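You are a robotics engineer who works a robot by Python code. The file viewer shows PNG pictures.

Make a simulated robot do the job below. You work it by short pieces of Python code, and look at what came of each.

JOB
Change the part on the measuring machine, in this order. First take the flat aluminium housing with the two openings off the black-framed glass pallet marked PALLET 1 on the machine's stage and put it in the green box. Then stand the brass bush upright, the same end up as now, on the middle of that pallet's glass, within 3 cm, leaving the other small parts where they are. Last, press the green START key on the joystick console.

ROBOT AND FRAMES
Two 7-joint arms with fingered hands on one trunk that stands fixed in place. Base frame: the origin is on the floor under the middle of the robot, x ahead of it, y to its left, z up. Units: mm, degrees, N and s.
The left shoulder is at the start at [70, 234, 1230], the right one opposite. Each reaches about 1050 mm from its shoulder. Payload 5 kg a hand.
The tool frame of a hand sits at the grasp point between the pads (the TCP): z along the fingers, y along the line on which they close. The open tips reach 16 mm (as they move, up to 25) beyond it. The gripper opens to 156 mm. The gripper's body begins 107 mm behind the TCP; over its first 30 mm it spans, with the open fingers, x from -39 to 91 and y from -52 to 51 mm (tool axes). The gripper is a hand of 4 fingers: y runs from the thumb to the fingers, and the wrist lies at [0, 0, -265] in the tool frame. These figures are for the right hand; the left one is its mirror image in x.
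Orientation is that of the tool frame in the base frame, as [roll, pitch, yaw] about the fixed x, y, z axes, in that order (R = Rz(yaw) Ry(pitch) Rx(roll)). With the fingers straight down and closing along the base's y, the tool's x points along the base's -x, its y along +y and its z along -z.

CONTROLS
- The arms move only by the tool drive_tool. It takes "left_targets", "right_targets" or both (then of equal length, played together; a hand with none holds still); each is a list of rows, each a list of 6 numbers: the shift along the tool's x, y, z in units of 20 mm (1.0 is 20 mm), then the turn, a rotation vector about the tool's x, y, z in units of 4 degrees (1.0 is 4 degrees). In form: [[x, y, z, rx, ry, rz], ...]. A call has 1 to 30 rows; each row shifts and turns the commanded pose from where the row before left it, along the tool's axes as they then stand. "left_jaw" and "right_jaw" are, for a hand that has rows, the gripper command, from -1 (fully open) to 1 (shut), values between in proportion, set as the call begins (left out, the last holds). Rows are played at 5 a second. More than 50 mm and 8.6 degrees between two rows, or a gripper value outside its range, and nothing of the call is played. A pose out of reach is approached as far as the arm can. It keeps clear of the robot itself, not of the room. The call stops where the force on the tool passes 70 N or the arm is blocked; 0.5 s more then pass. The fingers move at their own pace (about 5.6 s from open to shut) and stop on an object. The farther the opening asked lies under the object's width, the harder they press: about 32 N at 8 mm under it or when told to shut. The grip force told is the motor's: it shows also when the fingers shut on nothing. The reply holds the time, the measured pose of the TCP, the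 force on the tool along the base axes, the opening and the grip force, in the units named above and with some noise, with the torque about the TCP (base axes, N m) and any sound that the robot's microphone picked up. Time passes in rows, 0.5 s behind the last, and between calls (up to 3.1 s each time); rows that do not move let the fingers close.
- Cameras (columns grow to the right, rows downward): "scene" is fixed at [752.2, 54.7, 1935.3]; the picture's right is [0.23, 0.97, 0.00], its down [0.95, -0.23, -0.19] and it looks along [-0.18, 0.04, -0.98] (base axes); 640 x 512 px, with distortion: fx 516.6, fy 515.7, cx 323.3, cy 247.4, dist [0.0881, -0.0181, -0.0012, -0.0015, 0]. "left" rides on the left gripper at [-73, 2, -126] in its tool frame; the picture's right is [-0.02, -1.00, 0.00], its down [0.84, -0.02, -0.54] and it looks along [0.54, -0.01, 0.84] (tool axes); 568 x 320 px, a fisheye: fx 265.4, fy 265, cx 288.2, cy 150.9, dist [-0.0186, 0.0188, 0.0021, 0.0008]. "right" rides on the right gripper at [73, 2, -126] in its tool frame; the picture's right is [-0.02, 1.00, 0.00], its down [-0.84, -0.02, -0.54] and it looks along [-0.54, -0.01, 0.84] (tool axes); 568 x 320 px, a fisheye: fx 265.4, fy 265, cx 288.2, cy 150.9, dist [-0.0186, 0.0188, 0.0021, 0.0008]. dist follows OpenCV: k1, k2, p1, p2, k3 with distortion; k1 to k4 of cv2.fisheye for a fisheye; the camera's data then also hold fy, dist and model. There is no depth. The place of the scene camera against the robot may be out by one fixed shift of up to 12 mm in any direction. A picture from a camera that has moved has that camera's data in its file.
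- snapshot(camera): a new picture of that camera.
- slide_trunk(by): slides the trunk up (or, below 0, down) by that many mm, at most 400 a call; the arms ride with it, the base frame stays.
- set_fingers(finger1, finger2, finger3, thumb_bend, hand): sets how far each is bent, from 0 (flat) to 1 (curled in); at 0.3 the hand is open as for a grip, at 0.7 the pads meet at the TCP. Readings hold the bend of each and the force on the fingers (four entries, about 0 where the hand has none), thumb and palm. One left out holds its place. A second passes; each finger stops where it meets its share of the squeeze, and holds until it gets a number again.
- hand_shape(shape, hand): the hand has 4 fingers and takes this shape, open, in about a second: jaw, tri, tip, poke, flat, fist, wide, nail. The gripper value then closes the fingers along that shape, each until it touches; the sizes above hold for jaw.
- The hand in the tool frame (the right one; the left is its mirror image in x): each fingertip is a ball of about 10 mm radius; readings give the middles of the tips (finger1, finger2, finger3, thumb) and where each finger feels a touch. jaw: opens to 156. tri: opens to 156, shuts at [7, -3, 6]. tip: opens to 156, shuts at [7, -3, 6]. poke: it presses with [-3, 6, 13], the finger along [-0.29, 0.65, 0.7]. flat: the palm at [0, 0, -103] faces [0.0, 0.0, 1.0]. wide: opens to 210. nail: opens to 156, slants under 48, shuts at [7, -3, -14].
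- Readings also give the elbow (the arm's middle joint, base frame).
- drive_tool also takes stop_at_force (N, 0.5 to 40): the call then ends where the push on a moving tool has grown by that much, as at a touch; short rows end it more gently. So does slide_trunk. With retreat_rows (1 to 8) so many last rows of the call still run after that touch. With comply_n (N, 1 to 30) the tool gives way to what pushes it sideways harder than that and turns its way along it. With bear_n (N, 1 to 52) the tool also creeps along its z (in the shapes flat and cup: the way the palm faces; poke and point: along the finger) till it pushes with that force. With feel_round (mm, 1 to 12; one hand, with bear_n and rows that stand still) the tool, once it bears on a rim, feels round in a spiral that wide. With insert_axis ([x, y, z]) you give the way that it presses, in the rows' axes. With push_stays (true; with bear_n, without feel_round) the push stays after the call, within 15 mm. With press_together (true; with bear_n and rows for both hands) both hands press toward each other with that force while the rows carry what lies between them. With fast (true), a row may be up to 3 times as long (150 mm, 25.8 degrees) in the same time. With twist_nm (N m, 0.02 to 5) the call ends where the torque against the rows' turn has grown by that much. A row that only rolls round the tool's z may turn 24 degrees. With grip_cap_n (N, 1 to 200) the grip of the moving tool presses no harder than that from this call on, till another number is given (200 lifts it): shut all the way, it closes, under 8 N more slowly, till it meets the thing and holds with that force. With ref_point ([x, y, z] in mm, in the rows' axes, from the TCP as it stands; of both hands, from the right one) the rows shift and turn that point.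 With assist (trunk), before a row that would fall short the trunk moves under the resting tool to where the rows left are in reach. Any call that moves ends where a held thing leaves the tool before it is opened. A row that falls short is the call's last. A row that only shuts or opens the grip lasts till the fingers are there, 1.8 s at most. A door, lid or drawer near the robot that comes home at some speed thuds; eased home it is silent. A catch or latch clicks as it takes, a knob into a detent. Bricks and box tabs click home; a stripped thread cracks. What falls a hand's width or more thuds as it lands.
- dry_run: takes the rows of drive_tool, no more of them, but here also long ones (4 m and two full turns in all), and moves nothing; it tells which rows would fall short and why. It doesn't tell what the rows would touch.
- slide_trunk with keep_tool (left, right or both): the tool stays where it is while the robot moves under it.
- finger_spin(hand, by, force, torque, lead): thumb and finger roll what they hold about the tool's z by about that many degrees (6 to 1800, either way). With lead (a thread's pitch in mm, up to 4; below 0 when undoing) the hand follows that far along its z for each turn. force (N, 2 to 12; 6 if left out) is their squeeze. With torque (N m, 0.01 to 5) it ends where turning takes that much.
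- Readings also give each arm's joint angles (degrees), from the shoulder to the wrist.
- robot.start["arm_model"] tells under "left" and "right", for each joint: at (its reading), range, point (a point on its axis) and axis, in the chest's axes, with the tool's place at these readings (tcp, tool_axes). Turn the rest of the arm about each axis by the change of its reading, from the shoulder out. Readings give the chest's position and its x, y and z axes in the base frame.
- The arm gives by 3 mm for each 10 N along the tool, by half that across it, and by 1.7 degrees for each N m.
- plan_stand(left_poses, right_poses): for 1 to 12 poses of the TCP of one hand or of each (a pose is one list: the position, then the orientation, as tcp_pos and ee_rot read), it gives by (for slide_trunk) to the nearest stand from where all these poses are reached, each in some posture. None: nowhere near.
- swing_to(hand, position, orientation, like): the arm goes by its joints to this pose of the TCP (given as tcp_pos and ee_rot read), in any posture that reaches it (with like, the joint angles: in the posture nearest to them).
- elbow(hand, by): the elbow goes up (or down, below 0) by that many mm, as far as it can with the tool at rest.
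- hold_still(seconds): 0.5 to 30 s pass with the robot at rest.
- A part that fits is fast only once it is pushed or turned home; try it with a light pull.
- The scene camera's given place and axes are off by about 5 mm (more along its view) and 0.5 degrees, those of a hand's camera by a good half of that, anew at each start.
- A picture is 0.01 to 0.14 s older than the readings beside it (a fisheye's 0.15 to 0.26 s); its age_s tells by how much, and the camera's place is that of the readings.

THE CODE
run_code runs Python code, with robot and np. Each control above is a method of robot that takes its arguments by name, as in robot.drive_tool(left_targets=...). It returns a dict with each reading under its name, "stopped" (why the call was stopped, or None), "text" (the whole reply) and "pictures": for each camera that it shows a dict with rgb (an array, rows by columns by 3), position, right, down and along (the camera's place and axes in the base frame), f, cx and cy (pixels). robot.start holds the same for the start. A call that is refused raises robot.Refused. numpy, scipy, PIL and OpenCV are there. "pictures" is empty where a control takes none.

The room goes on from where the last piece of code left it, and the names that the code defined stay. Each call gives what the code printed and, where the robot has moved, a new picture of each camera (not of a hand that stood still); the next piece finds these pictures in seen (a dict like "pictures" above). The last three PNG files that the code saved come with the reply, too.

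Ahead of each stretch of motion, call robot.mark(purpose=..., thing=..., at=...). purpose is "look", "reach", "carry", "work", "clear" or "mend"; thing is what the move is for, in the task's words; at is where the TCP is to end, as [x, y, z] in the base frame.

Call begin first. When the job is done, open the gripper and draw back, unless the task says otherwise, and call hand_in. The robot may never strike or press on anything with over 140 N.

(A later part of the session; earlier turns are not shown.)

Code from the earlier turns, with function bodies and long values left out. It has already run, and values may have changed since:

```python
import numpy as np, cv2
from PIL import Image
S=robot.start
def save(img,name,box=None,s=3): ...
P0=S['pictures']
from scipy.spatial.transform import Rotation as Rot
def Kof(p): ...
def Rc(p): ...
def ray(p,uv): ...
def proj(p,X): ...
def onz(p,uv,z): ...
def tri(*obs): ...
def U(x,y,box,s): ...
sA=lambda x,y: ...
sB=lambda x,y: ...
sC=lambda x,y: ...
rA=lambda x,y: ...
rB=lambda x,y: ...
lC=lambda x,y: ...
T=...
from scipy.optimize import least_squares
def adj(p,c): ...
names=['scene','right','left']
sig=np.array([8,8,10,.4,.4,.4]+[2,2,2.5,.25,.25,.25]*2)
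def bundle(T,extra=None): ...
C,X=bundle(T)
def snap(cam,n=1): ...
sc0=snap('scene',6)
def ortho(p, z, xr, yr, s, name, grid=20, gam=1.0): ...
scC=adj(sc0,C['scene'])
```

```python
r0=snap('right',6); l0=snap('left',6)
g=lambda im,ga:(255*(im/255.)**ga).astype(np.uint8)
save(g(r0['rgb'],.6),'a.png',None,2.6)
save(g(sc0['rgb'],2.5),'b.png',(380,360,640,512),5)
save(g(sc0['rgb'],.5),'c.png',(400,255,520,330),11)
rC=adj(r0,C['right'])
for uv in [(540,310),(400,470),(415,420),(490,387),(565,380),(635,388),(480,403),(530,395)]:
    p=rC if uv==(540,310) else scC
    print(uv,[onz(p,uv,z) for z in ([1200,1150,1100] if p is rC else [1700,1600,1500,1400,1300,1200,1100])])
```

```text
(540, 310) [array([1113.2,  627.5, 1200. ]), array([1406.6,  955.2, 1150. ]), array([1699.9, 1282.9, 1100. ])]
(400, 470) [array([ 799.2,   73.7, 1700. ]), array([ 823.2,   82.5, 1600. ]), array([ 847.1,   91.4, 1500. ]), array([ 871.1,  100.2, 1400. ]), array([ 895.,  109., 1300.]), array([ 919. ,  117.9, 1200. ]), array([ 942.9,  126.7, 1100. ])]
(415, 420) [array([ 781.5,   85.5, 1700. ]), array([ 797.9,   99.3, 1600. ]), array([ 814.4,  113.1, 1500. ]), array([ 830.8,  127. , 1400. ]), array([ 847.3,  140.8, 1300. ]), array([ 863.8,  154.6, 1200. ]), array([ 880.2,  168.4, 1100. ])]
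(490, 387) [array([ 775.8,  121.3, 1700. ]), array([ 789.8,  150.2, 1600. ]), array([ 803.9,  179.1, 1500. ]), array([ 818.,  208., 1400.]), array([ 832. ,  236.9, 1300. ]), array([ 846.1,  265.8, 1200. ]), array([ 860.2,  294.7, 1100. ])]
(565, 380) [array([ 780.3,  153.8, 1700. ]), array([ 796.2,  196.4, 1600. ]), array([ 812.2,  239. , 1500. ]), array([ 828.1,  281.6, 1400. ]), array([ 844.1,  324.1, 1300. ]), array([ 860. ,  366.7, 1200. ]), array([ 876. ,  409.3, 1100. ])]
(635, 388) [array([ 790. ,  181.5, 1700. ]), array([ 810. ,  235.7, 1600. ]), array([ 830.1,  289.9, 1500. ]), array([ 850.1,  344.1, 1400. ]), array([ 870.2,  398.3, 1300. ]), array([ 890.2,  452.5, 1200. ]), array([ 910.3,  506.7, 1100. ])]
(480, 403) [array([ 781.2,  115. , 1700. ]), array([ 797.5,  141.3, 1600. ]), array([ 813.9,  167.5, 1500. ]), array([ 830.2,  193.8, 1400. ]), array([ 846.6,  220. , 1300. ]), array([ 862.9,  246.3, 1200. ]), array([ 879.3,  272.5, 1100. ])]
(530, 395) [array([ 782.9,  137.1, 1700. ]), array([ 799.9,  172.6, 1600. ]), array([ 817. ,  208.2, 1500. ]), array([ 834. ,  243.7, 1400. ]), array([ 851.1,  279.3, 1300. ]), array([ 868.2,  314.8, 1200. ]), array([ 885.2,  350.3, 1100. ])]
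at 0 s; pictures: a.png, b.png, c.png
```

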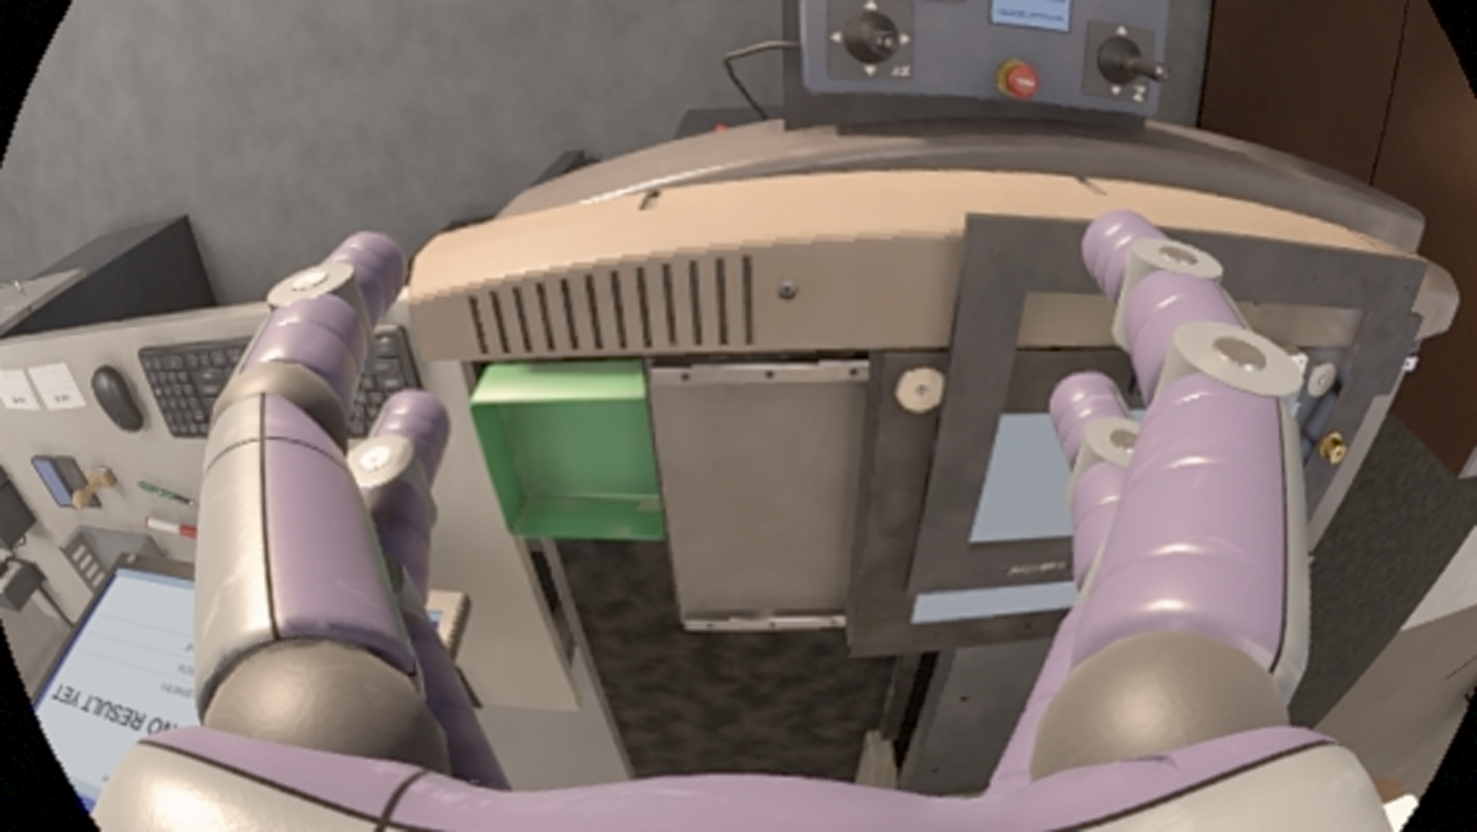

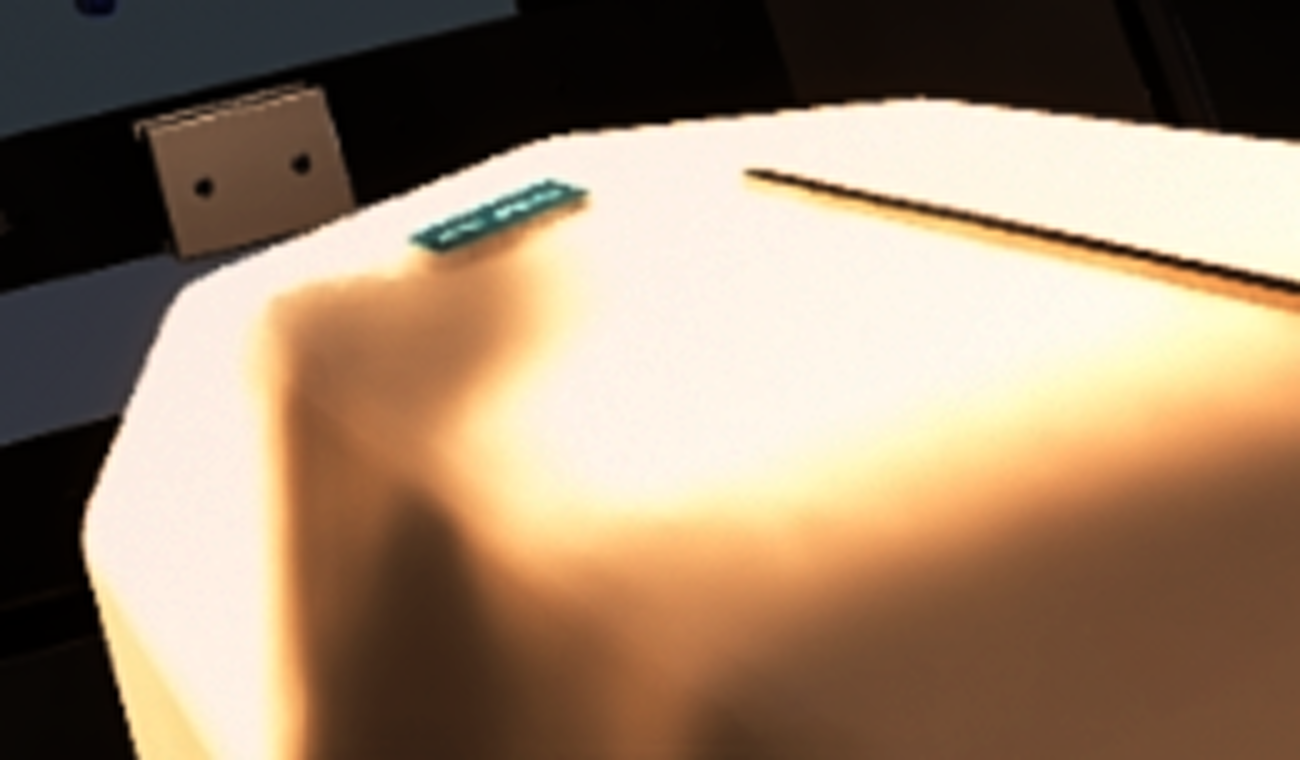

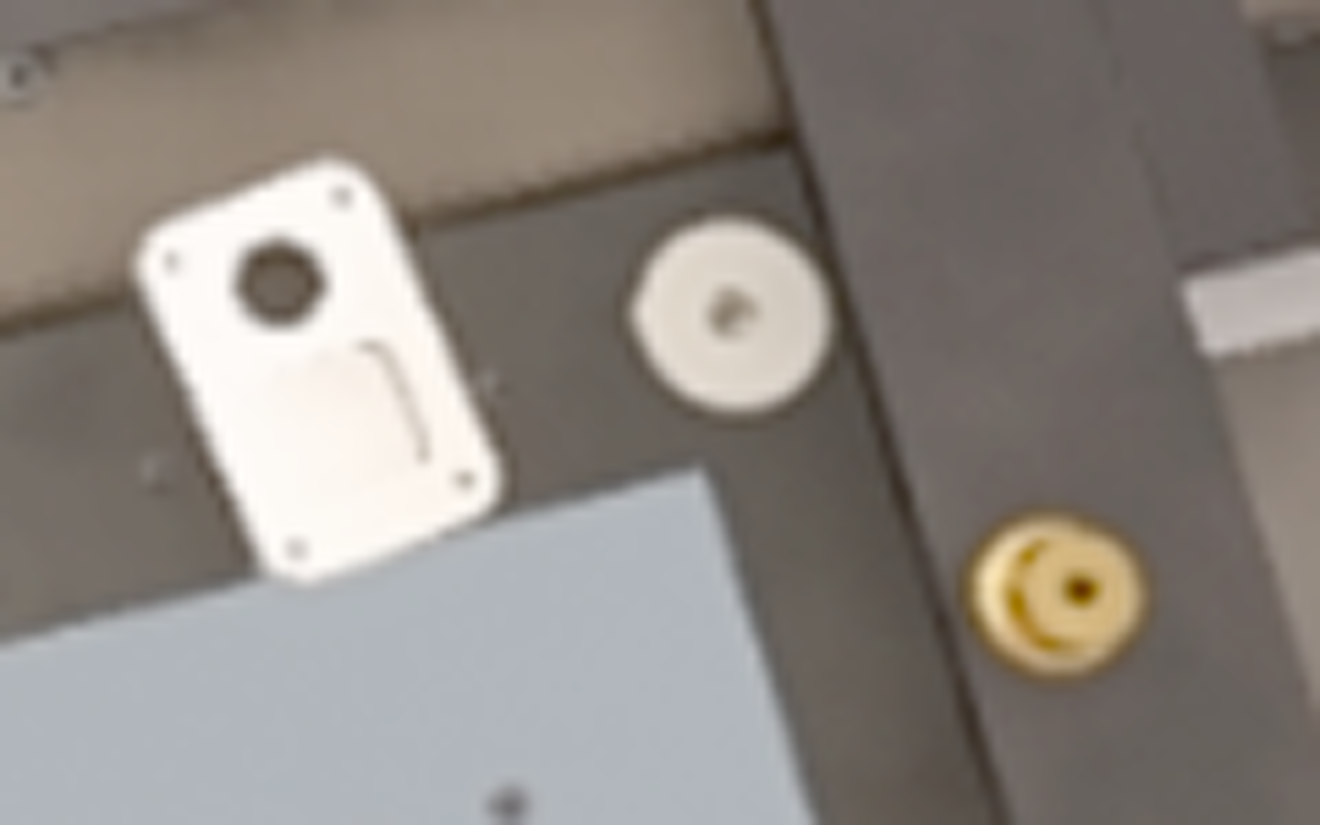

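```python
save(g(r0['rgb'],.6),'a.png',(480,120,530,190),16)
AM=S['arm_model']
def fk(hand,q,chest=(0,0,1230)):
    m=AM[hand]; R=np.eye(3); t=np.zeros(3); pts=[]
    for i in range(7):
        a=np.array(m['axis'][i]); a=a/np.linalg.norm(a); p=np.array(m['point'][i])
        pts.append(R@p+t+chest)
        Ri=Rot.from_rotvec(a*np.radians(q[i]-m['at'][i])).as_matrix()
        t=R@(p-Ri@p)+t; R=R@Ri
    return R@np.array(m['tcp'])+t+chest, R@np.array(m['tool_axes']).T, np.array(pts)
R0=np.diag([-1.,1,-1])
def ori(yaw,tilt=0,roll=0):
    # yaw about base z; tilt>0: fingers point forward (wrist nearer the robot)
    return Rot.from_euler('z',yaw,degrees=True).as_matrix()@Rot.from_euler('x',roll,degrees=True).as_matrix()@Rot.from_euler('y',-tilt,degrees=True).as_matrix()@R0
def rpy(R): return Rot.from_matrix(R).as_euler('xyz',degrees=True)
def Rof(e): return Rot.from_euler('xyz',e,degrees=True).as_matrix()
def rows_from(p0,Ra,poses):
    rows=[];p=np.array(p0,float);R=Ra
    for q,Q in poses:
        rows.append(list(R.T@(np.array(q)-p)/20)+list(np.degrees(Rot.from_matrix(R.T@Q).as_rotvec())/4)); p=np.array(q,float);R=Q
    return [[float(v) for v in r] for r in rows]
cmd={h:(np.array(S[h+'_tcp_pos']),Rof(S[h+'_ee_rot'])) for h in ('left','right')}
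for tilt in (0,5,10,15,20):
    Q=ori(7,tilt)
    rows=rows_from(*cmd['right'],[((640,270,1060),Q),((681,279,966),Q),((681,279,1040),Q),((820,-282,1020),Q),((820,-282,820),Q)])
    print(tilt,robot.dry_run(right_targets=rows)['text'])
    print('   ',robot.plan_stand(right_poses=[[681,279,966]+list(rpy(Q)),[820,-282,820]+list(rpy(Q))])['text'])
```

```text
0 right hand would fall short: row 2, 3 (row 2: joint 2 at its end (1 is at the shoulder); short by 65.0 mm and 0.0 degrees; another posture of the arm reaches the last pose; with assist the robot looks for a place from which the rows are in reach)
right fingertips at the last pose, as now bent (base frame): [[787.0, -198.0, 814.0], [831.0, -193.0, 814.0], [852.0, -366.0, 814.0], [809.0, -371.0, 814.0]]
    by: None
5 right hand would fall short: row 2, 3 (row 2: joint 2 at its end (1 is at the shoulder); short by 7.0 mm and 0.0 degrees; another posture of the arm reaches the last pose; with assist the robot looks for a place from which the rows are in reach)
right fingertips at the last pose, as now bent (base frame): [[788.0, -198.0, 812.0], [831.0, -193.0, 816.0], [853.0, -366.0, 816.0], [809.0, -371.0, 812.0]]
    by: None
10 right hand would fall short: row 1, 2, 3 (row 1: the arm would meet the other arm; short by 10.0 mm and 0.0 degrees; another posture of the arm reaches the last pose; with assist the robot looks for a place from which the rows are in reach)
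right fingertips at the last pose, as now bent (base frame): [[788.0, -198.0, 810.0], [831.0, -193.0, 818.0], [853.0, -366.0, 818.0], [810.0, -371.0, 810.0]]
    by: None
15 right hand would fall short: row 1, 2, 3 (row 1: the arm would meet the other arm; short by 16.0 mm and 1.0 degrees; another posture of the arm reaches the last pose; with assist the robot looks for a place from which the rows are in reach)
right fingertips at the last pose, as now bent (base frame): [[789.0, -198.0, 809.0], [832.0, -193.0, 820.0], [853.0, -366.0, 820.0], [811.0, -371.0, 808.0]]
    by: None
20 right hand would fall short: row 1, 2, 3 (row 1: the arm would meet the other arm; short by 12.0 mm and 1.0 degrees; another posture of the arm reaches the last pose; with assist the robot looks for a place from which the rows are in reach)
right fingertips at the last pose, as now bent (base frame): [[791.0, -198.0, 807.0], [832.0, -193.0, 822.0], [853.0, -366.0, 822.0], [812.0, -371.0, 807.0]]
    by: -200.0
at 0 s; pictures: scene, a.png
```

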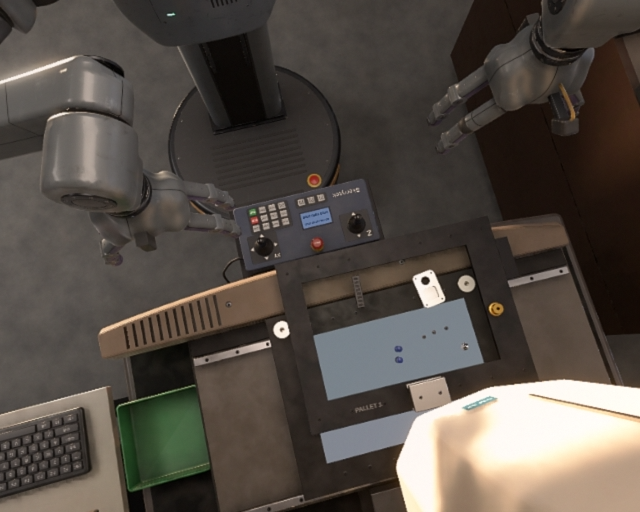

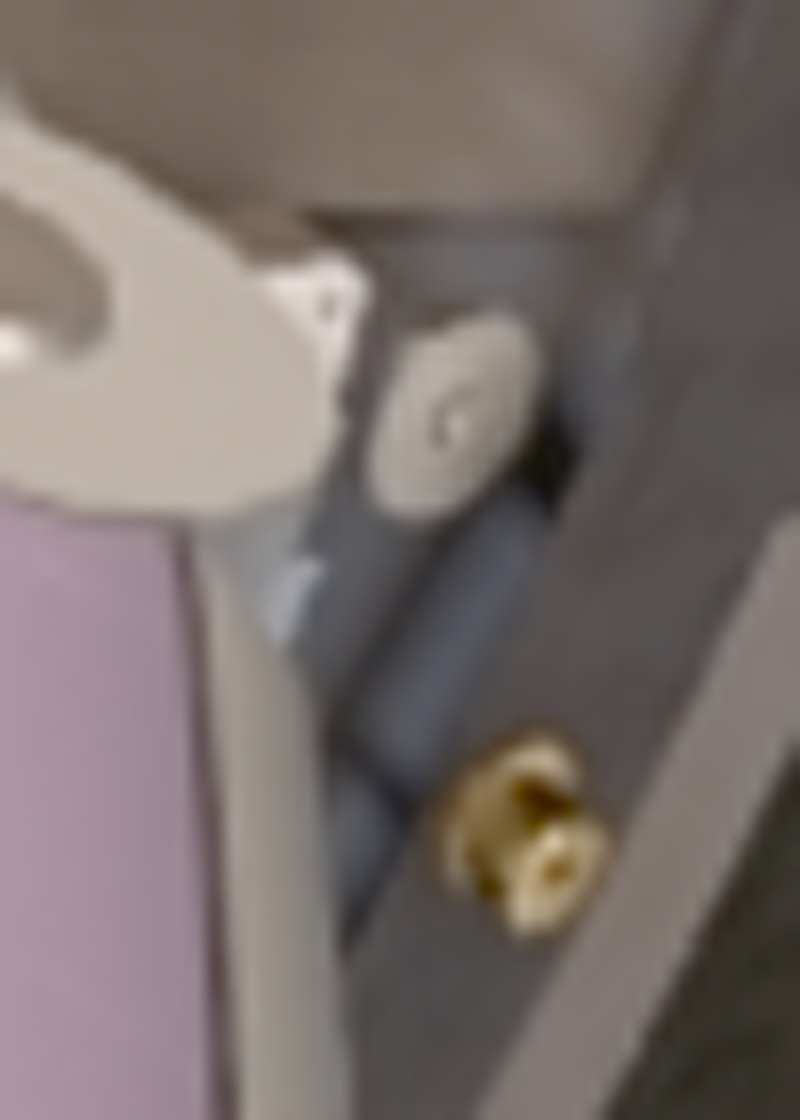

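```python
for tilt in (10,15,20):
  for Lp in [(560,480,1170),(580,520,1130)]:
    Q=ori(7,tilt)
    rows=rows_from(*cmd['right'],[((650,275,1050),Q),((684,282,970),Q),((670,270,1040),Q),((840,-282,1020),Q),((840,-282,820),Q)])
    lrows=rows_from(*cmd['left'],[(Lp,ori(0,10))]*5)
    print(tilt,Lp,robot.dry_run(right_targets=rows,left_targets=lrows)['text'].split('fingertips')[0])
```

```text
10 (560, 480, 1170) every row is in reach
left 
10 (580, 520, 1130) every row is in reach
left 
15 (560, 480, 1170) every row is in reach
left 
15 (580, 520, 1130) every row is in reach
left 
20 (560, 480, 1170) every row is in reach
left 
20 (580, 520, 1130) every row is in reach
left
at 0 s; pictures: scene
```

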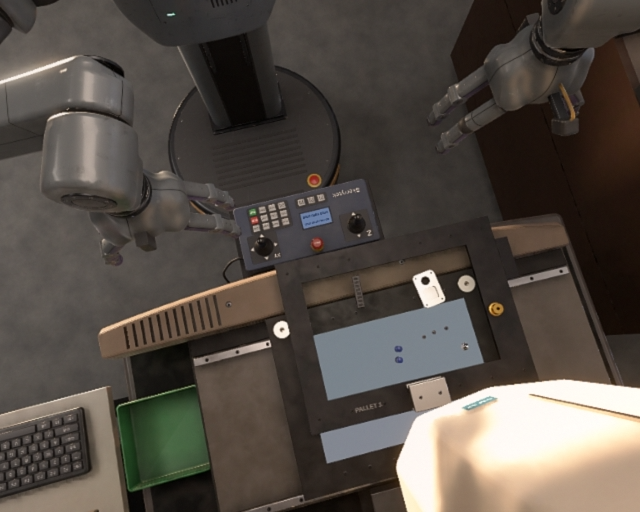

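```python
robot.mark(purpose='reach',thing='flat aluminium housing',at=[682,280,970])
r=robot.hand_shape(shape='tip',hand='right'); print(r['text'])
```

```text
time_s: 0.9
left_tcp_pos: [486.5, 381.7, 1236.3]
left_ee_rot: [179.9, 0.0, -179.9]
left_wrist_force: [0.1, 0.0, 0.9]
left_torque: [-0.05, 0.02, -0.01]
left_finger_gap: 156.0
left_grasp_force: 0.0
left_shape: jaw
left_bend: [0.3, 0.3, 0.3, 0.3]
left_finger forces: [0.1, 0.0, 0.0, 0.1, 0.1, 0.1]
left_fingertips: [[-21.5, 87.9, 6.5], [22.2, 87.8, 5.3], [21.2, -87.8, 5.8], [-21.6, -88.2, 6.1]]
left_joint angles: [2.0, 121.7, 13.5, 99.4, -55.9, 98.2, -74.7]
left_elbow: [93.6, 527.9, 1421.6]
right_tcp_pos: [521.9, -115.3, 1187.1]
right_ee_rot: [-179.9, 0.0, 180.0]
right_wrist_force: [1.1, -0.4, 0.0]
right_torque: [-0.05, -0.01, 0.02]
right_finger_gap: 155.7
right_grasp_force: 0.1
right_shape: tip
right_bend: [0.3, 0.3, 0.3, 0.3]
right_finger forces: [0.0, 0.0, 0.0, 0.0, 0.1, 0.0]
right_fingertips: [[22.0, 87.3, 5.7], [-21.2, 86.8, 6.3], [-21.6, -87.0, 6.0], [22.1, -86.4, 5.8]]
right_joint angles: [93.8, 45.0, -62.6, 117.1, 107.4, -115.2, -13.4]
right_elbow: [337.3, -464.4, 1264.3]
trunk travel left (down, up): [-616.0, 324.0]
chest position: [-0.2, -0.3, 1229.9]
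chest axes: [[1.0, 0.0, -0.0001], [0.0, 1.0, -0.0001], [0.0001, 0.0001, 1.0]]
at 1 s; pictures: scene
```

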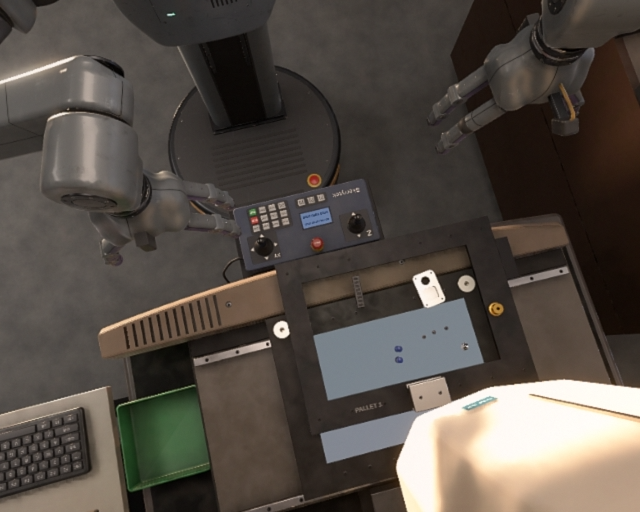

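```python
from scipy.interpolate import CubicSpline
def ease(n,a=0.25):
    t=(np.arange(n)+.5)/n; v=np.minimum(1,np.minimum(t,1-t)/a); s=np.cumsum(v); return s/s[-1]
def bez(P,m=400):
    from math import comb
    P=np.array(P,float);k=len(P)-1;t=np.linspace(0,1,m)[:,None]
    return sum(comb(k,i)*t**i*(1-t)**(k-i)*P[i] for i in range(k+1))
def path(curve,of,n,a=.25):
    L=np.r_[0,np.cumsum(np.linalg.norm(np.diff(curve,axis=0),axis=1))]
    return [(np.array([np.interp(s*L[-1],L,curve[:,j]) for j in range(3)]),of(s)) for s in ease(n,a)]
def lerp_ori(a,b): return lambda s: ori(*(np.array(a,float)*(1-s)+np.array(b,float)*s))
def brief(r,hands=('right',)):
    print('t',r.get('time_s'),'stopped',r['stopped'])
    for h in hands:
        for k in ('tcp_pos','ee_rot','wrist_force','finger_gap','grasp_force','bend','finger forces','fingertips','joint angles','elbow'): print(' ',h,k,r.get(h+'_'+k))
    print('  chest',r.get('chest position'),{k:v for k,v in r.items() if k not in S})
def go(poses,dry=False,**kw):
    a={h+'_targets':rows_from(*cmd[h],ps) for h,ps in poses.items()}
    if dry:
        for k,v in a.items():
            v=np.array(v); print(k,len(v),np.linalg.norm(v[:,:3],axis=1).max()*20,np.linalg.norm(v[:,3:],axis=1).max()*4)
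        print(robot.dry_run(**a)['text']); return
    r=robot.drive_tool(**a,**kw)
    for h,ps in poses.items():
        cmd[h]=(np.array(ps[-1][0],float),ps[-1][1]) if not r['stopped'] else (np.array(r[h+'_tcp_pos']),Rof(r[h+'_ee_rot']))
    return r
def tips(r,h): return np.array(r[h+'_tcp_pos'])+np.array(r[h+'_fingertips'])@Rof(r[h+'_ee_rot']).T
pr=path(bez([cmd['right'][0],(590,60,1170),(660,260,1120),(678,279,1045)]),lerp_ori((0,0),(7,12)),24)
pl=path(bez([cmd['left'][0],(520,560,1220),(610,570,1150)]),lerp_ori((0,0),(170,-12)),24,.12)
go({'right':pr,'left':pl},dry=True)
QL=ori(170,-12)
go({'left':pl[::2]+[(np.array(p),QL) for p in [(750,390,1040),(768,388,975),(768,388,1020),(745,205,1020),(745,205,975),(720,205,1060)]]},dry=True)
```

```text
right_targets 24 25.59693568400096 0.7718013384887152
left_targets 24 12.302990326465341 8.067328208061513
every row is in reach
left fingertips at the last pose, as now bent (base frame): [[574.0, 485.0, 1140.0], [616.0, 478.0, 1149.0], [647.0, 651.0, 1149.0], [605.0, 659.0, 1140.0]]
right fingertips at the last pose, as now bent (base frame): [[646.0, 362.0, 1036.0], [689.0, 367.0, 1045.0], [710.0, 195.0, 1045.0], [668.0, 190.0, 1035.0]]
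left_targets 18 254.536845989922 16.134458828633885
every row is in reach
left fingertips at the last pose, as now bent (base frame): [[684.0, 121.0, 1050.0], [727.0, 113.0, 1060.0], [757.0, 286.0, 1059.0], [715.0, 294.0, 1050.0]]
at 1 s; pictures: scene
```

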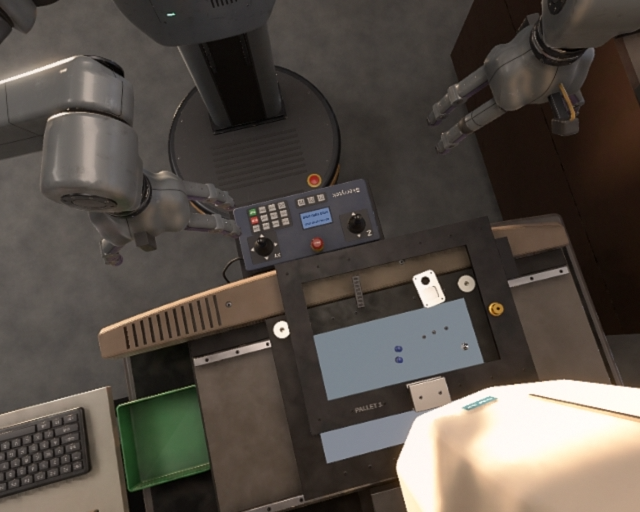

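```python
for tilt in (12,15,18):
    pr=path(bez([cmd['right'][0],(590,60,1170),(660,260,1120),(684,280,1045)]),lerp_ori((0,0),(7,tilt)),24)
    Q=ori(7,tilt)
    go({'right':pr+[(np.array(p),Q) for p in [(706,286,972),(700,286,1000)]],'left':pl+[pl[-1]]*2},dry=True)
```

```text
right_targets 26 76.47875521999555 0.7718013384887152
left_targets 26 12.302990326465341 8.067328208061513
every row is in reach
left fingertips at the last pose, as now bent (base frame): [[574.0, 485.0, 1140.0], [616.0, 478.0, 1149.0], [647.0, 651.0, 1149.0], [605.0, 659.0, 1140.0]]
right fingertips at the last pose, as now bent (base frame): [[668.0, 370.0, 990.0], [711.0, 375.0, 1000.0], [733.0, 202.0, 999.0], [690.0, 197.0, 990.0]]
right_targets 26 76.47875521999556 0.919606625858273
left_targets 26 12.302990326465341 8.067328208061513
every row is in reach
left fingertips at the last pose, as now bent (base frame): [[574.0, 485.0, 1140.0], [616.0, 478.0, 1149.0], [647.0, 651.0, 1149.0], [605.0, 659.0, 1140.0]]
right fingertips at the last pose, as now bent (base frame): [[669.0, 370.0, 989.0], [711.0, 375.0, 1001.0], [732.0, 202.0, 1000.0], [690.0, 197.0, 989.0]]
right_targets 26 76.47875521999556 1.0729542063023076
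left_targets 26 12.302990326465341 8.067328208061513
every row is in reach
left fingertips at the last pose, as now bent (base frame): [[574.0, 485.0, 1140.0], [616.0, 478.0, 1149.0], [647.0, 651.0, 1149.0], [605.0, 659.0, 1140.0]]
right fingertips at the last pose, as now bent (base frame): [[670.0, 370.0, 988.0], [711.0, 375.0, 1002.0], [732.0, 202.0, 1002.0], [691.0, 197.0, 988.0]]
at 1 s; pictures: scene
```

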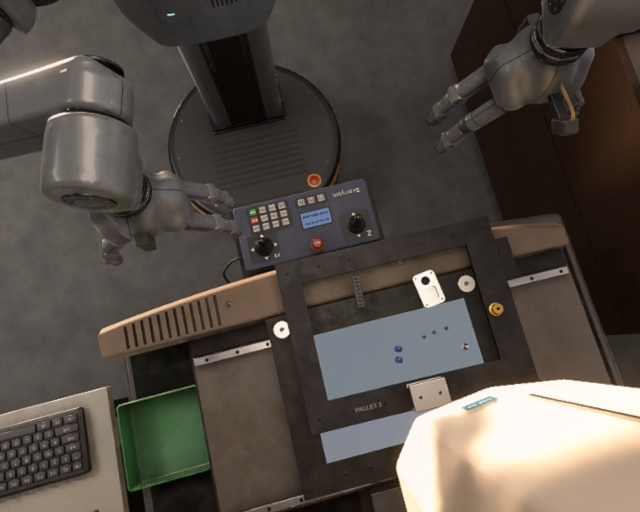

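```python
pr=path(bez([cmd['right'][0],(590,60,1170),(660,260,1120),(684,280,1045)]),lerp_ori((0,0),(7,14)),24)
robot.mark(purpose='reach',thing='flat aluminium housing',at=[684,280,1045])
r=go({'right':pr,'left':pl},right_jaw=0.2); brief(r,('right','left')); print(tips(r,'right'))
```

```text
t 6.2 stopped None
  right tcp_pos [683.7, 279.9, 1045.6]
  right ee_rot [180.0, 14.1, -173.3]
  right wrist_force [-0.2, -0.9, -0.3]
  right finger_gap 63.2
  right grasp_force 0.1
  right bend [0.54, 0.54, 0.54, 0.54]
  right finger forces [0.1, 0.0, 0.0, 0.1, 0.0, 0.0]
  right fingertips [[22.1, 40.7, 6.7], [-21.8, 41.0, 6.3], [-22.9, -40.8, 6.2], [22.1, -40.7, 6.5]]
  right joint angles [97.5, -17.5, -91.2, 54.0, 85.1, -85.4, -25.0]
  right elbow [391.1, -95.9, 1270.7]
  left tcp_pos [608.9, 569.2, 1148.0]
  left ee_rot [179.8, -12.3, -9.9]
  left wrist_force [0.3, -0.2, 1.2]
  left finger_gap 156.0
  left grasp_force 0.1
  left bend [0.3, 0.3, 0.3, 0.3]
  left finger forces [0.0, 0.0, 0.0, 0.0, 0.1, 0.1]
  left fingertips [[-21.5, 87.9, 6.5], [22.2, 87.8, 5.3], [21.2, -87.8, 5.8], [-21.6, -88.2, 6.1]]
  left joint angles [-9.2, 132.2, -12.6, 78.7, -37.5, 69.0, 61.2]
  left elbow [139.4, 500.2, 1454.1]
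  chest [-0.3, 0.2, 1230.3] {"left joints allow a turn about the tool's z of": [240.0, -120.0], "right joints allow a turn about the tool's z of": [200.0, -140.0]}
[[ 659.3  318.  1033.7]
 [ 701.4  323.3 1044.8]
 [ 712.   242.1 1045.2]
 [ 668.7  237.2 1033.9]]
at 6 s; pictures: scene, right, left
```

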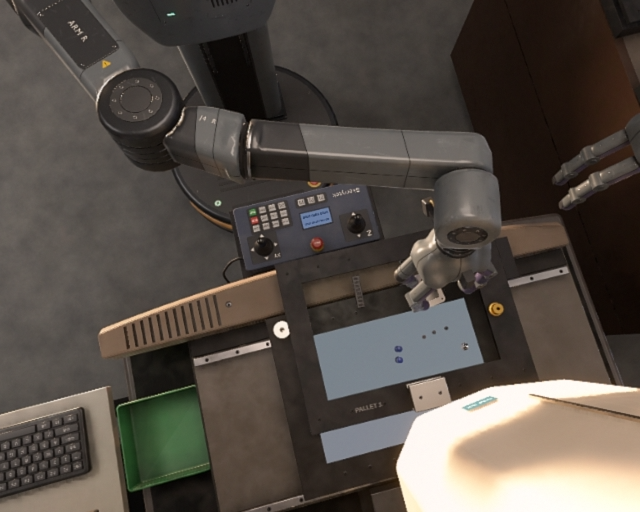

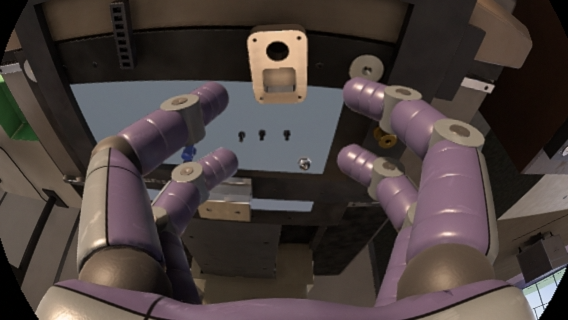

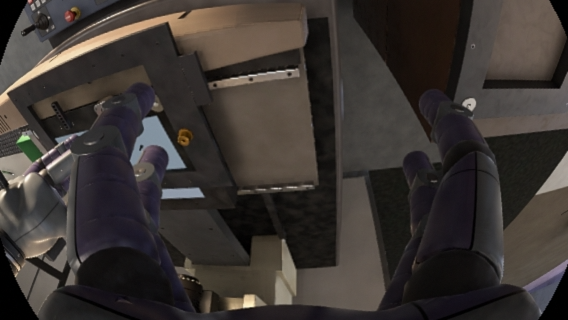

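```python
r1=snap('right',6); l1=snap('left',6); sc1=snap('scene',4); rd1=r
save(g(r1['rgb'],.7),'a.png',(225,10,335,120),10)
save(g(r1['rgb'],.6),'b.png',(0,0,568,320),2.6)
save(g(l1['rgb'],.6),'c.png',(0,0,340,320),4)
```

```text
at 6 s; pictures: a.png, b.png, c.png
```

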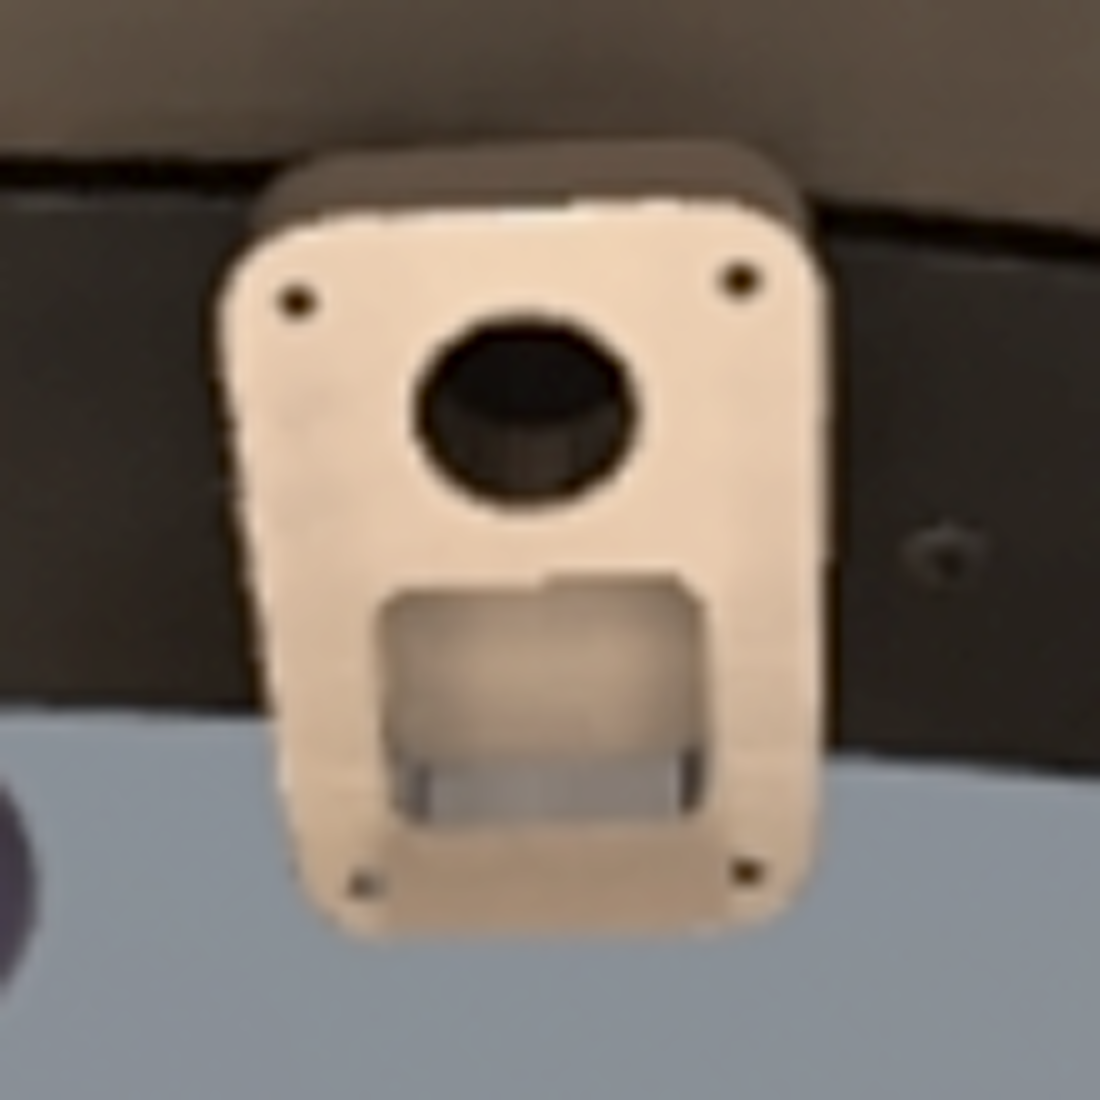

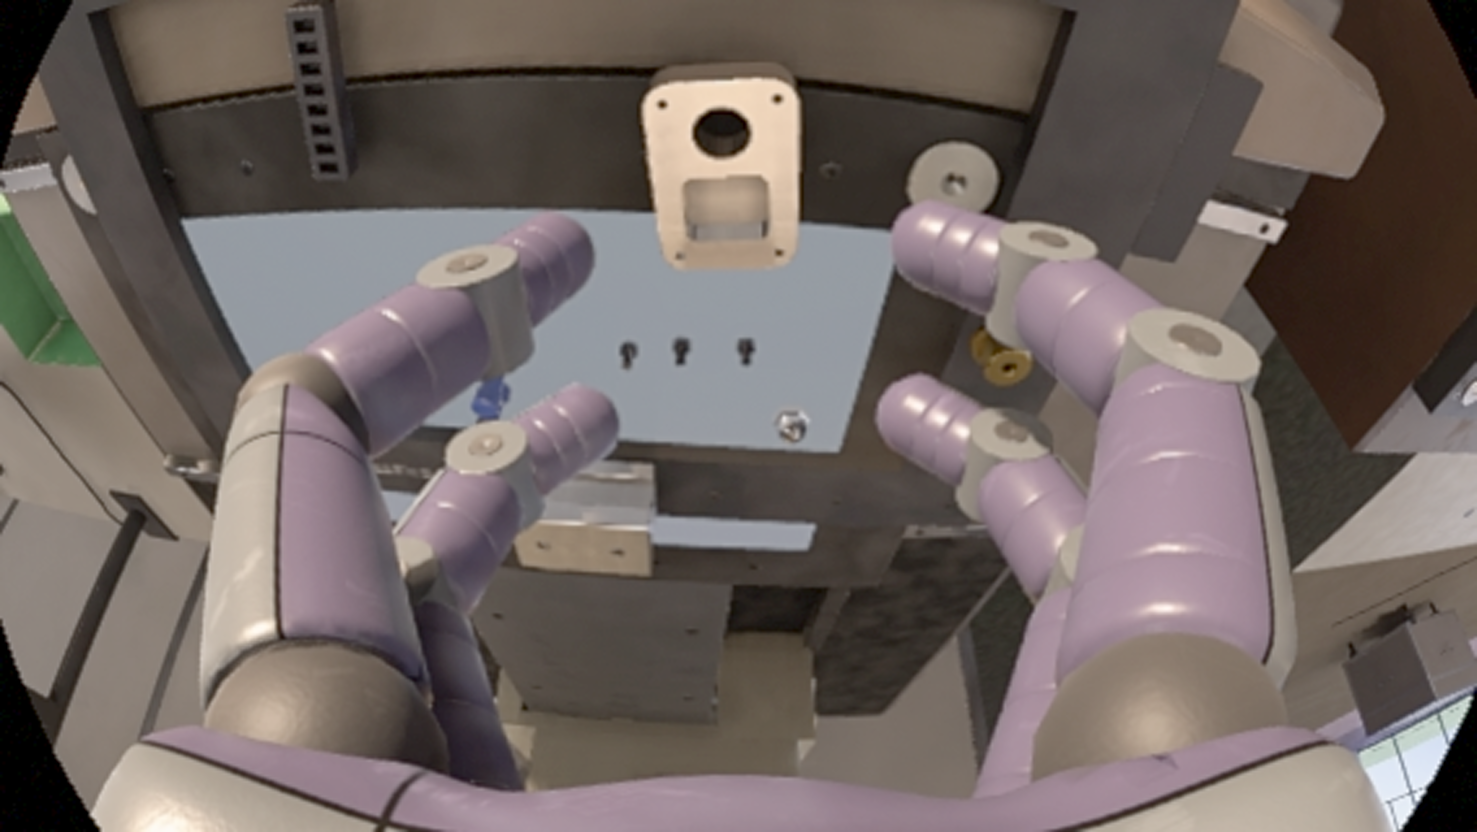

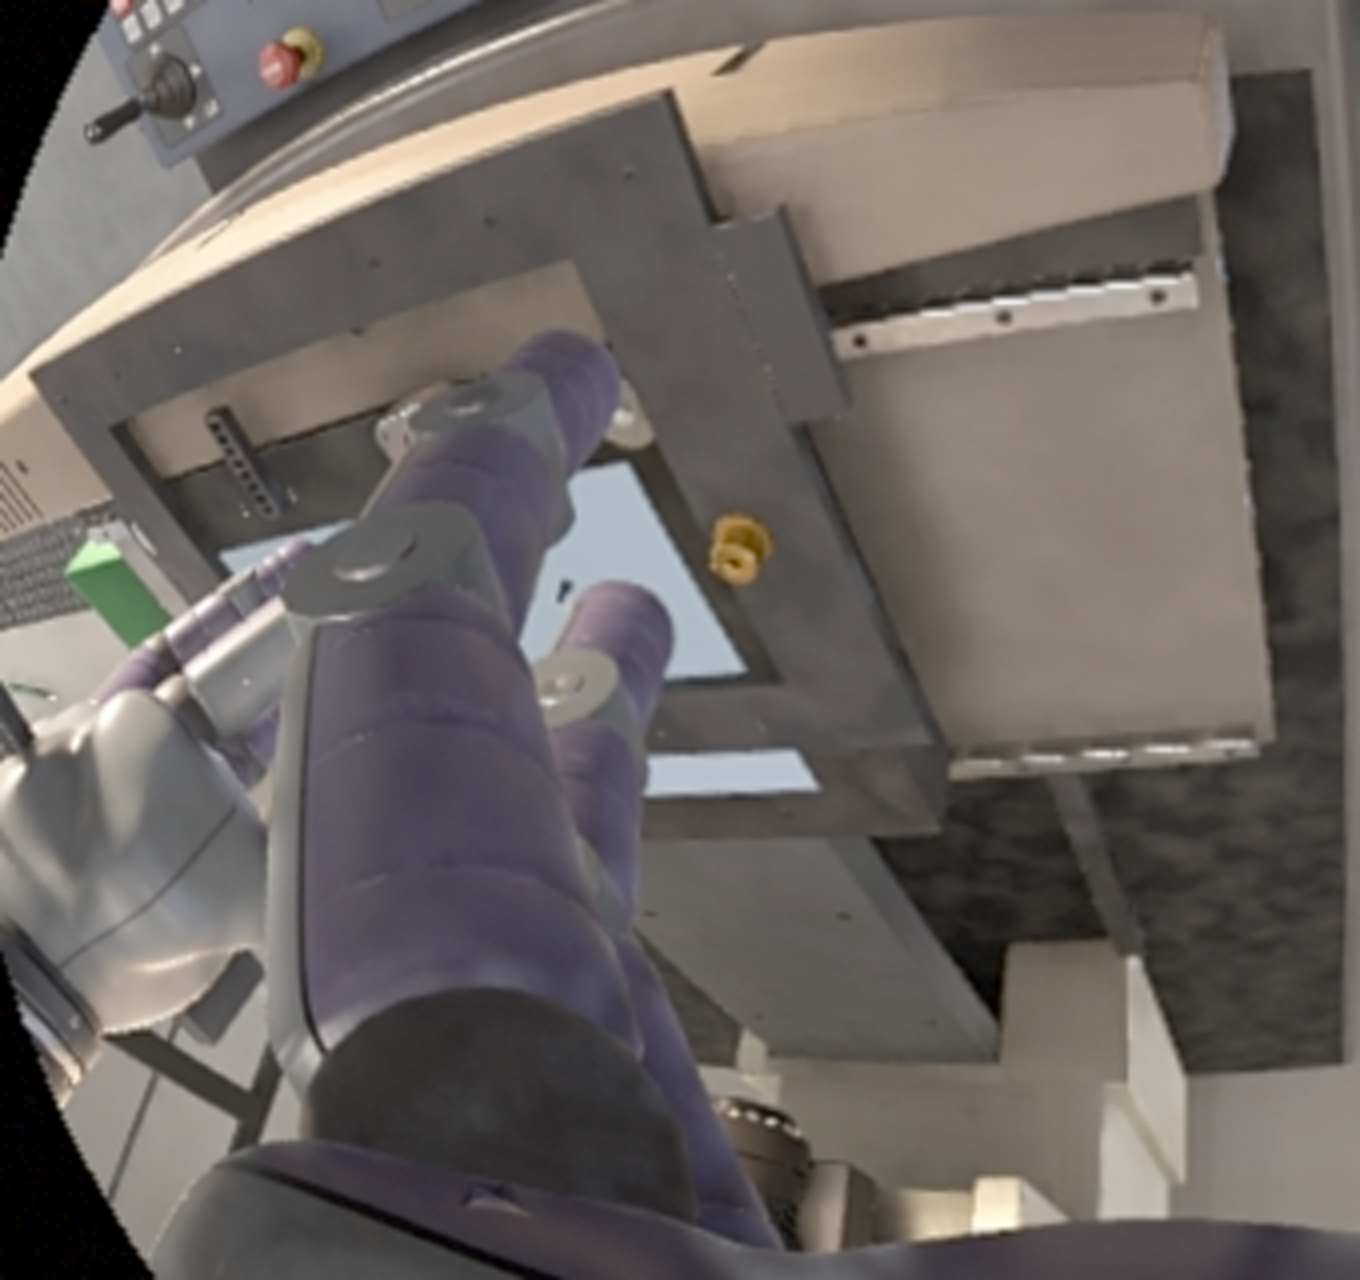

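```python
sD=lambda x,y:(sc0,U(x,y,(400,255),11))
r1A=lambda x,y:(r1,U(x,y,(225,10),10))
r1B=lambda x,y:(r1,U(x,y,(0,0),2.6))
l1C=lambda x,y:(l1,U(x,y,(0,0),4))
r0Z=lambda x,y:(r0,U(x,y,(480,120),16))
T.update({
'h1':(sD(171,261),r1A(296,301)),
'h2':(sD(342,195),r1A(739,280),r0Z(328,302)),
'h3':(sD(296,549),r1A(364,885)),
'h4':(sD(463,480),r1A(746,873)),
'hc':(sD(280,283),r1A(526,412)),
'bush top':(sD(1080,589),r0Z(557,873),r1B(1008,368),l1C(734,564)),
'white disc2':(sD(733,314),r0Z(455,420),r1B(955,181)),
'pallet near left corner':(sB(910,65),rA(1325,505),l1C(668,90)),
'pallet near right corner':(sB(60,262),rA(440,410),lC(1183,187),l1C(31,373)),
'glass near right':(sB(167,332),rA(555,563),l1C(110,426),r1B(92,12)),
'glass near left':(sB(830,179),rA(1200,597),l1C(573,261),r1B(1076,10)),
'estop':(sC(680,580),rA(548,156),lC(662,204),l1C(272,70)),
'joyZ top':(sC(962,397),rA(808,138),lC(450,260),l1C(95,131)),
'lhole1':(sB(1087,314),l1C(1004,317)),
'lhole2':(sB(1204,286),l1C(1158,296),r1B(1265,229)),
'stagehole':(sD(487,381),r1A(945,555)),
'nut':(sB(819,586),r1B(792,426)),
})
C,X=bundle(T)
r1C=adj(r1,C['right']); scC=adj(sc0,C['scene']); l1C_=adj(l1,C['left'])
zt=np.mean([X[k][2] for k in ('h1','h2','h3','h4')]); print('top',zt)
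for n,uv in dict(near=(530,207),far=(545,938),r1=(222,350),r2=(285,820),l1=(830,330),l2=(822,820)).items(): print(n,onz(r1C,r1A(*uv)[1],zt))
for z in np.arange(zt-16,zt-6,2): print(z,onz(r1C,r1A(530,142)[1],z),onz(r1C,r1A(526,425)[1],z))
print(onz(r1C,r1A(526,512)[1],zt))
```

```text
scene [-2.89, -4.7, 0.17, 0.67, 0.26, 0.29]
right [-0.15, 0.33, -3.54, -0.25, 0.1, 0.46]
left [3.18, -0.94, -0.3, -0.33, 0.01, 0.12]
pallet near right corner [564.5   4.2 956.8] [0.8, 0.5, 1.5, 0.4]
pallet near left corner [570.4 428.7 958.4] [0.3, 0.3, 0.1]
pallet far right corner [879.9   2.3 958.3] [0.2, 0.3]
glass near right [611.6  47.2 959.1] [0.1, 0.3, 0.8, 0.1]
glass near left [615.6 371.9 960.1] [1.0, 3.8, 0.5, 0.3]
white disc [686.9  -9.6 948.3] [0.1, 0.1]
white disc2 [686.3 353.2 949.6] [0.1, 0.4, 0.1]
bush top [746.3 386.4 977.2] [0.3, 0.1, 0.5, 0.5]
blue corner [711.7  47.3 944.8] [0.9, 2.2]
blue far [934.8  16.3 945.4] [0.1, 0.2]
screw [615.4 -97.1 945.9] [0.1, 0.1]
box near right [ 747.1 -358.8  859.9] [0.5, 0.8]
box far right [ 904.3 -360.6  857.9] [0.1, 0.1]
box floor far right [ 899.  -357.8  807.6] [0.4, 1.2]
plate hole [ 705.5 -167.7  893.2] [0.1, 0.1]
plate hole2 [ 705.2 -107.   894.1] [0.1, 0.1]
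plate hole far [ 992.4 -106.8  895.2] [0.2, 0.4]
cover corner [ 655.1 -341.2  943.2] [0.6, 0.9]
estop [506.  101.  784.3] [0.2, 0.2, 0.4, 0.1]
start [392.1 -27.5 758. ] [0.1, 0.1]
stop [412.5 -27.5 758. ] [0.1, 0.1]
key3 [432.7 -27.1 758.1] [0.0, 0.0]
key far [433.5  43.3 762.3] [0.2, 0.3]
key near [392.3  43.  759.8] [0.2, 0.3]
lcd corner [460.9 148.5 760. ] [0.2, 0.1, 0.4]
lcd corner2 [461.4  79.9 758.9] [0.1, 0.1, 0.1]
joyXY top [478.9 -19.7 825.3] [1.1, 0.6, 0.4]
joyZ top [490.5 188.3 880. ] [2.4, 12.8, 14.2, 42.2]
arrow [507.  -19.4 757.3] [0.3, 0.2, 0.5]
arrow2 [452.9 -19.  756.8] [0.2, 0.3, 0.1]
h1 [656.7 255.8 976. ] [0.0, 0.0]
h2 [653.  286.7 975.4] [0.3, 0.1, 0.2]
h3 [708.6 262.3 975.7] [0.2, 0.1]
h4 [704.2 293.  976.8] [0.1, 0.1]
hc [664.7 272.6 976. ] [0.0, 0.0]
lhole1 [704.  496.6 899. ] [0.1, 0.1]
lhole2 [704.2 556.6 899.8] [0.1, 0.2, 0.2]
stagehole [687.5 309.4 949.9] [0.5, 0.2]
nut [797.6 310.2 967.6] [0.2, 0.1]
top 975.9753911966826
near [648.4 271.7 976. ]
far [712.7 277.3 976. ]
r1 [660.8 250.5 976. ]
r2 [702.2 255.7 976. ]
l1 [656.1 293.5 976. ]
l2 [699.  298.6 976. ]
959.9753911966826 [649.2 271.4 960. ] [673.5 272.8 960. ]
961.9753911966826 [648.5 271.4 962. ] [672.5 272.8 962. ]
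963.9753911966826 [647.8 271.4 964. ] [671.5 272.8 964. ]
965.9753911966826 [647.1 271.4 966. ] [670.6 272.8 966. ]
967.9753911966826 [646.3 271.4 968. ] [669.6 272.7 968. ]
[673.  273.1 976. ]
at 6 s; pictures: none, as the robot has not moved
```

```python
T['joyZ top']=(sC(962,397),rA(808,138),lC(450,260))
T['joyXY top']=(sC(288,568),rA(285,78),lC(958,345),l1C(95,131))
T['glass near left']=(sB(830,179),l1C(573,261),r1B(1076,10))
T.pop('blue corner',None)
def extra(C,X):
    out=[]
    for grp,s in ((['pallet near right corner','pallet near left corner','pallet far right corner','glass near right','glass near left'],.5),(['plate hole','plate hole2','plate hole far','lhole1','lhole2'],.5),(['h1','h2','h3','h4','hc'],.2),(['white disc','white disc2'],.3),(['start','stop','key3','key far','key near'],.5)):
        z=np.array([X[k][2] for k in grp]); out+=list((z-z.mean())/s)
    return np.array(out)
C,X=bundle(T,extra)
r1C=adj(r1,C['right']); scC=adj(sc0,C['scene']); l1C_=adj(l1,C['left'])
def balls(p,pts,img,box,s,rad=10,col=(0,255,0)):
    for c in pts:
        d=c-p['position'];D=np.linalg.norm(d);d=d/D;a=np.cross(d,[0,0,1.]);a/=np.linalg.norm(a);b=np.cross(d,a)
        th=np.linspace(0,2*np.pi,40)[:,None]; uv=proj(p,c+rad*(np.cos(th)*a+np.sin(th)*b))
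        cv2.polylines(img,[np.round((uv-np.array(box[:2])+.5)*s-.5).astype(np.int32)],True,col,1)
def crop(p,box,s,ga=.7): return cv2.resize(g(p['rgb'],ga)[box[1]:box[3],box[0]:box[2]],None,fx=s,fy=s,interpolation=cv2.INTER_CUBIC)
box=(180,60,410,200); im=crop(r1,box,6); balls(r1C,tips(rd1,'right'),im,box,6); balls(r1,tips(rd1,'right'),im,box,6,col=(255,0,0)); Image.fromarray(im).save('a.png')
```

```text
scene [-5.79, -7.54, 0.0, 0.45, 0.34, 0.36]
right [-1.46, -0.54, -3.2, -0.44, 0.04, 0.39]
left [2.22, 0.13, -0.72, -0.22, 0.14, 0.0]
pallet near right corner [565.6   2.2 958. ] [0.8, 1.2, 0.5, 0.9]
pallet near left corner [571.  427.1 958. ] [0.3, 0.2, 0.3]
pallet far right corner [880.6   0.3 958.3] [0.3, 0.5]
glass near right [612.1  45.3 958.4] [0.2, 0.4, 0.2, 0.1]
glass near left [616.  370.6 958.5] [1.0, 1.2, 0.2]
white disc [687.4 -11.5 948.3] [0.0, 0.0]
white disc2 [687.1 351.9 948.3] [0.1, 0.4, 0.1]
bush top [747.3 385.2 976.2] [0.4, 0.3, 0.5, 0.3]
blue far [935.4  14.2 946.1] [0.0, 0.0]
screw [615.8 -98.9 946.1] [0.1, 0.1]
box near right [ 747.4 -360.4  861.4] [0.5, 0.9]
box far right [ 904.7 -362.4  859.7] [0.1, 0.2]
box floor far right [ 899.4 -359.7  809.4] [0.4, 1.3]
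plate hole [ 705.4 -169.2  896.6] [0.4, 0.5]
plate hole2 [ 705.2 -108.9  896.6] [0.3, 0.4]
plate hole far [ 992.9 -109.   896.7] [0.2, 0.2]
cover corner [ 655.2 -342.7  944.5] [0.6, 0.8]
estop [507.1  99.3 783.1] [0.2, 0.3, 0.6, 0.4]
start [393.4 -28.8 757.5] [0.1, 0.1]
stop [413.8 -28.8 757.5] [0.1, 0.1]
key3 [434.  -28.5 757.5] [0.1, 0.1]
key far [433.8  41.2 757.5] [0.3, 0.4]
key near [393.   41.4 757.5] [0.2, 0.2]
lcd corner [461.8 147.2 757.1] [0.2, 0.2, 0.5]
lcd corner2 [462.3  78.3 756.3] [0.1, 0.2, 0.1]
joyXY top [479.7 -21.6 823.5] [1.1, 0.5, 0.4, 0.2]
joyZ top [480.3 198.5 825.3] [0.5, 0.3, 0.1]
arrow [508.2 -21.2 755.3] [0.2, 0.2, 0.4]
arrow2 [454.  -20.9 754.6] [0.3, 0.3, 0.1]
h1 [657.3 254.1 974.9] [0.0, 0.0]
h2 [653.3 285.1 974.9] [0.2, 0.0, 0.4]
h3 [709.2 260.7 974.9] [0.1, 0.1]
h4 [705.4 291.6 974.9] [0.3, 0.2]
hc [665.3 271.  974.9] [0.0, 0.0]
lhole1 [705.4 495.7 896.8] [0.1, 0.1]
lhole2 [705.7 556.4 896.9] [0.1, 0.2, 0.5]
stagehole [688.4 308.  948.7] [0.5, 0.2]
nut [798.6 308.7 966.9] [0.3, 0.1]
at 6 s; pictures: a.png
```

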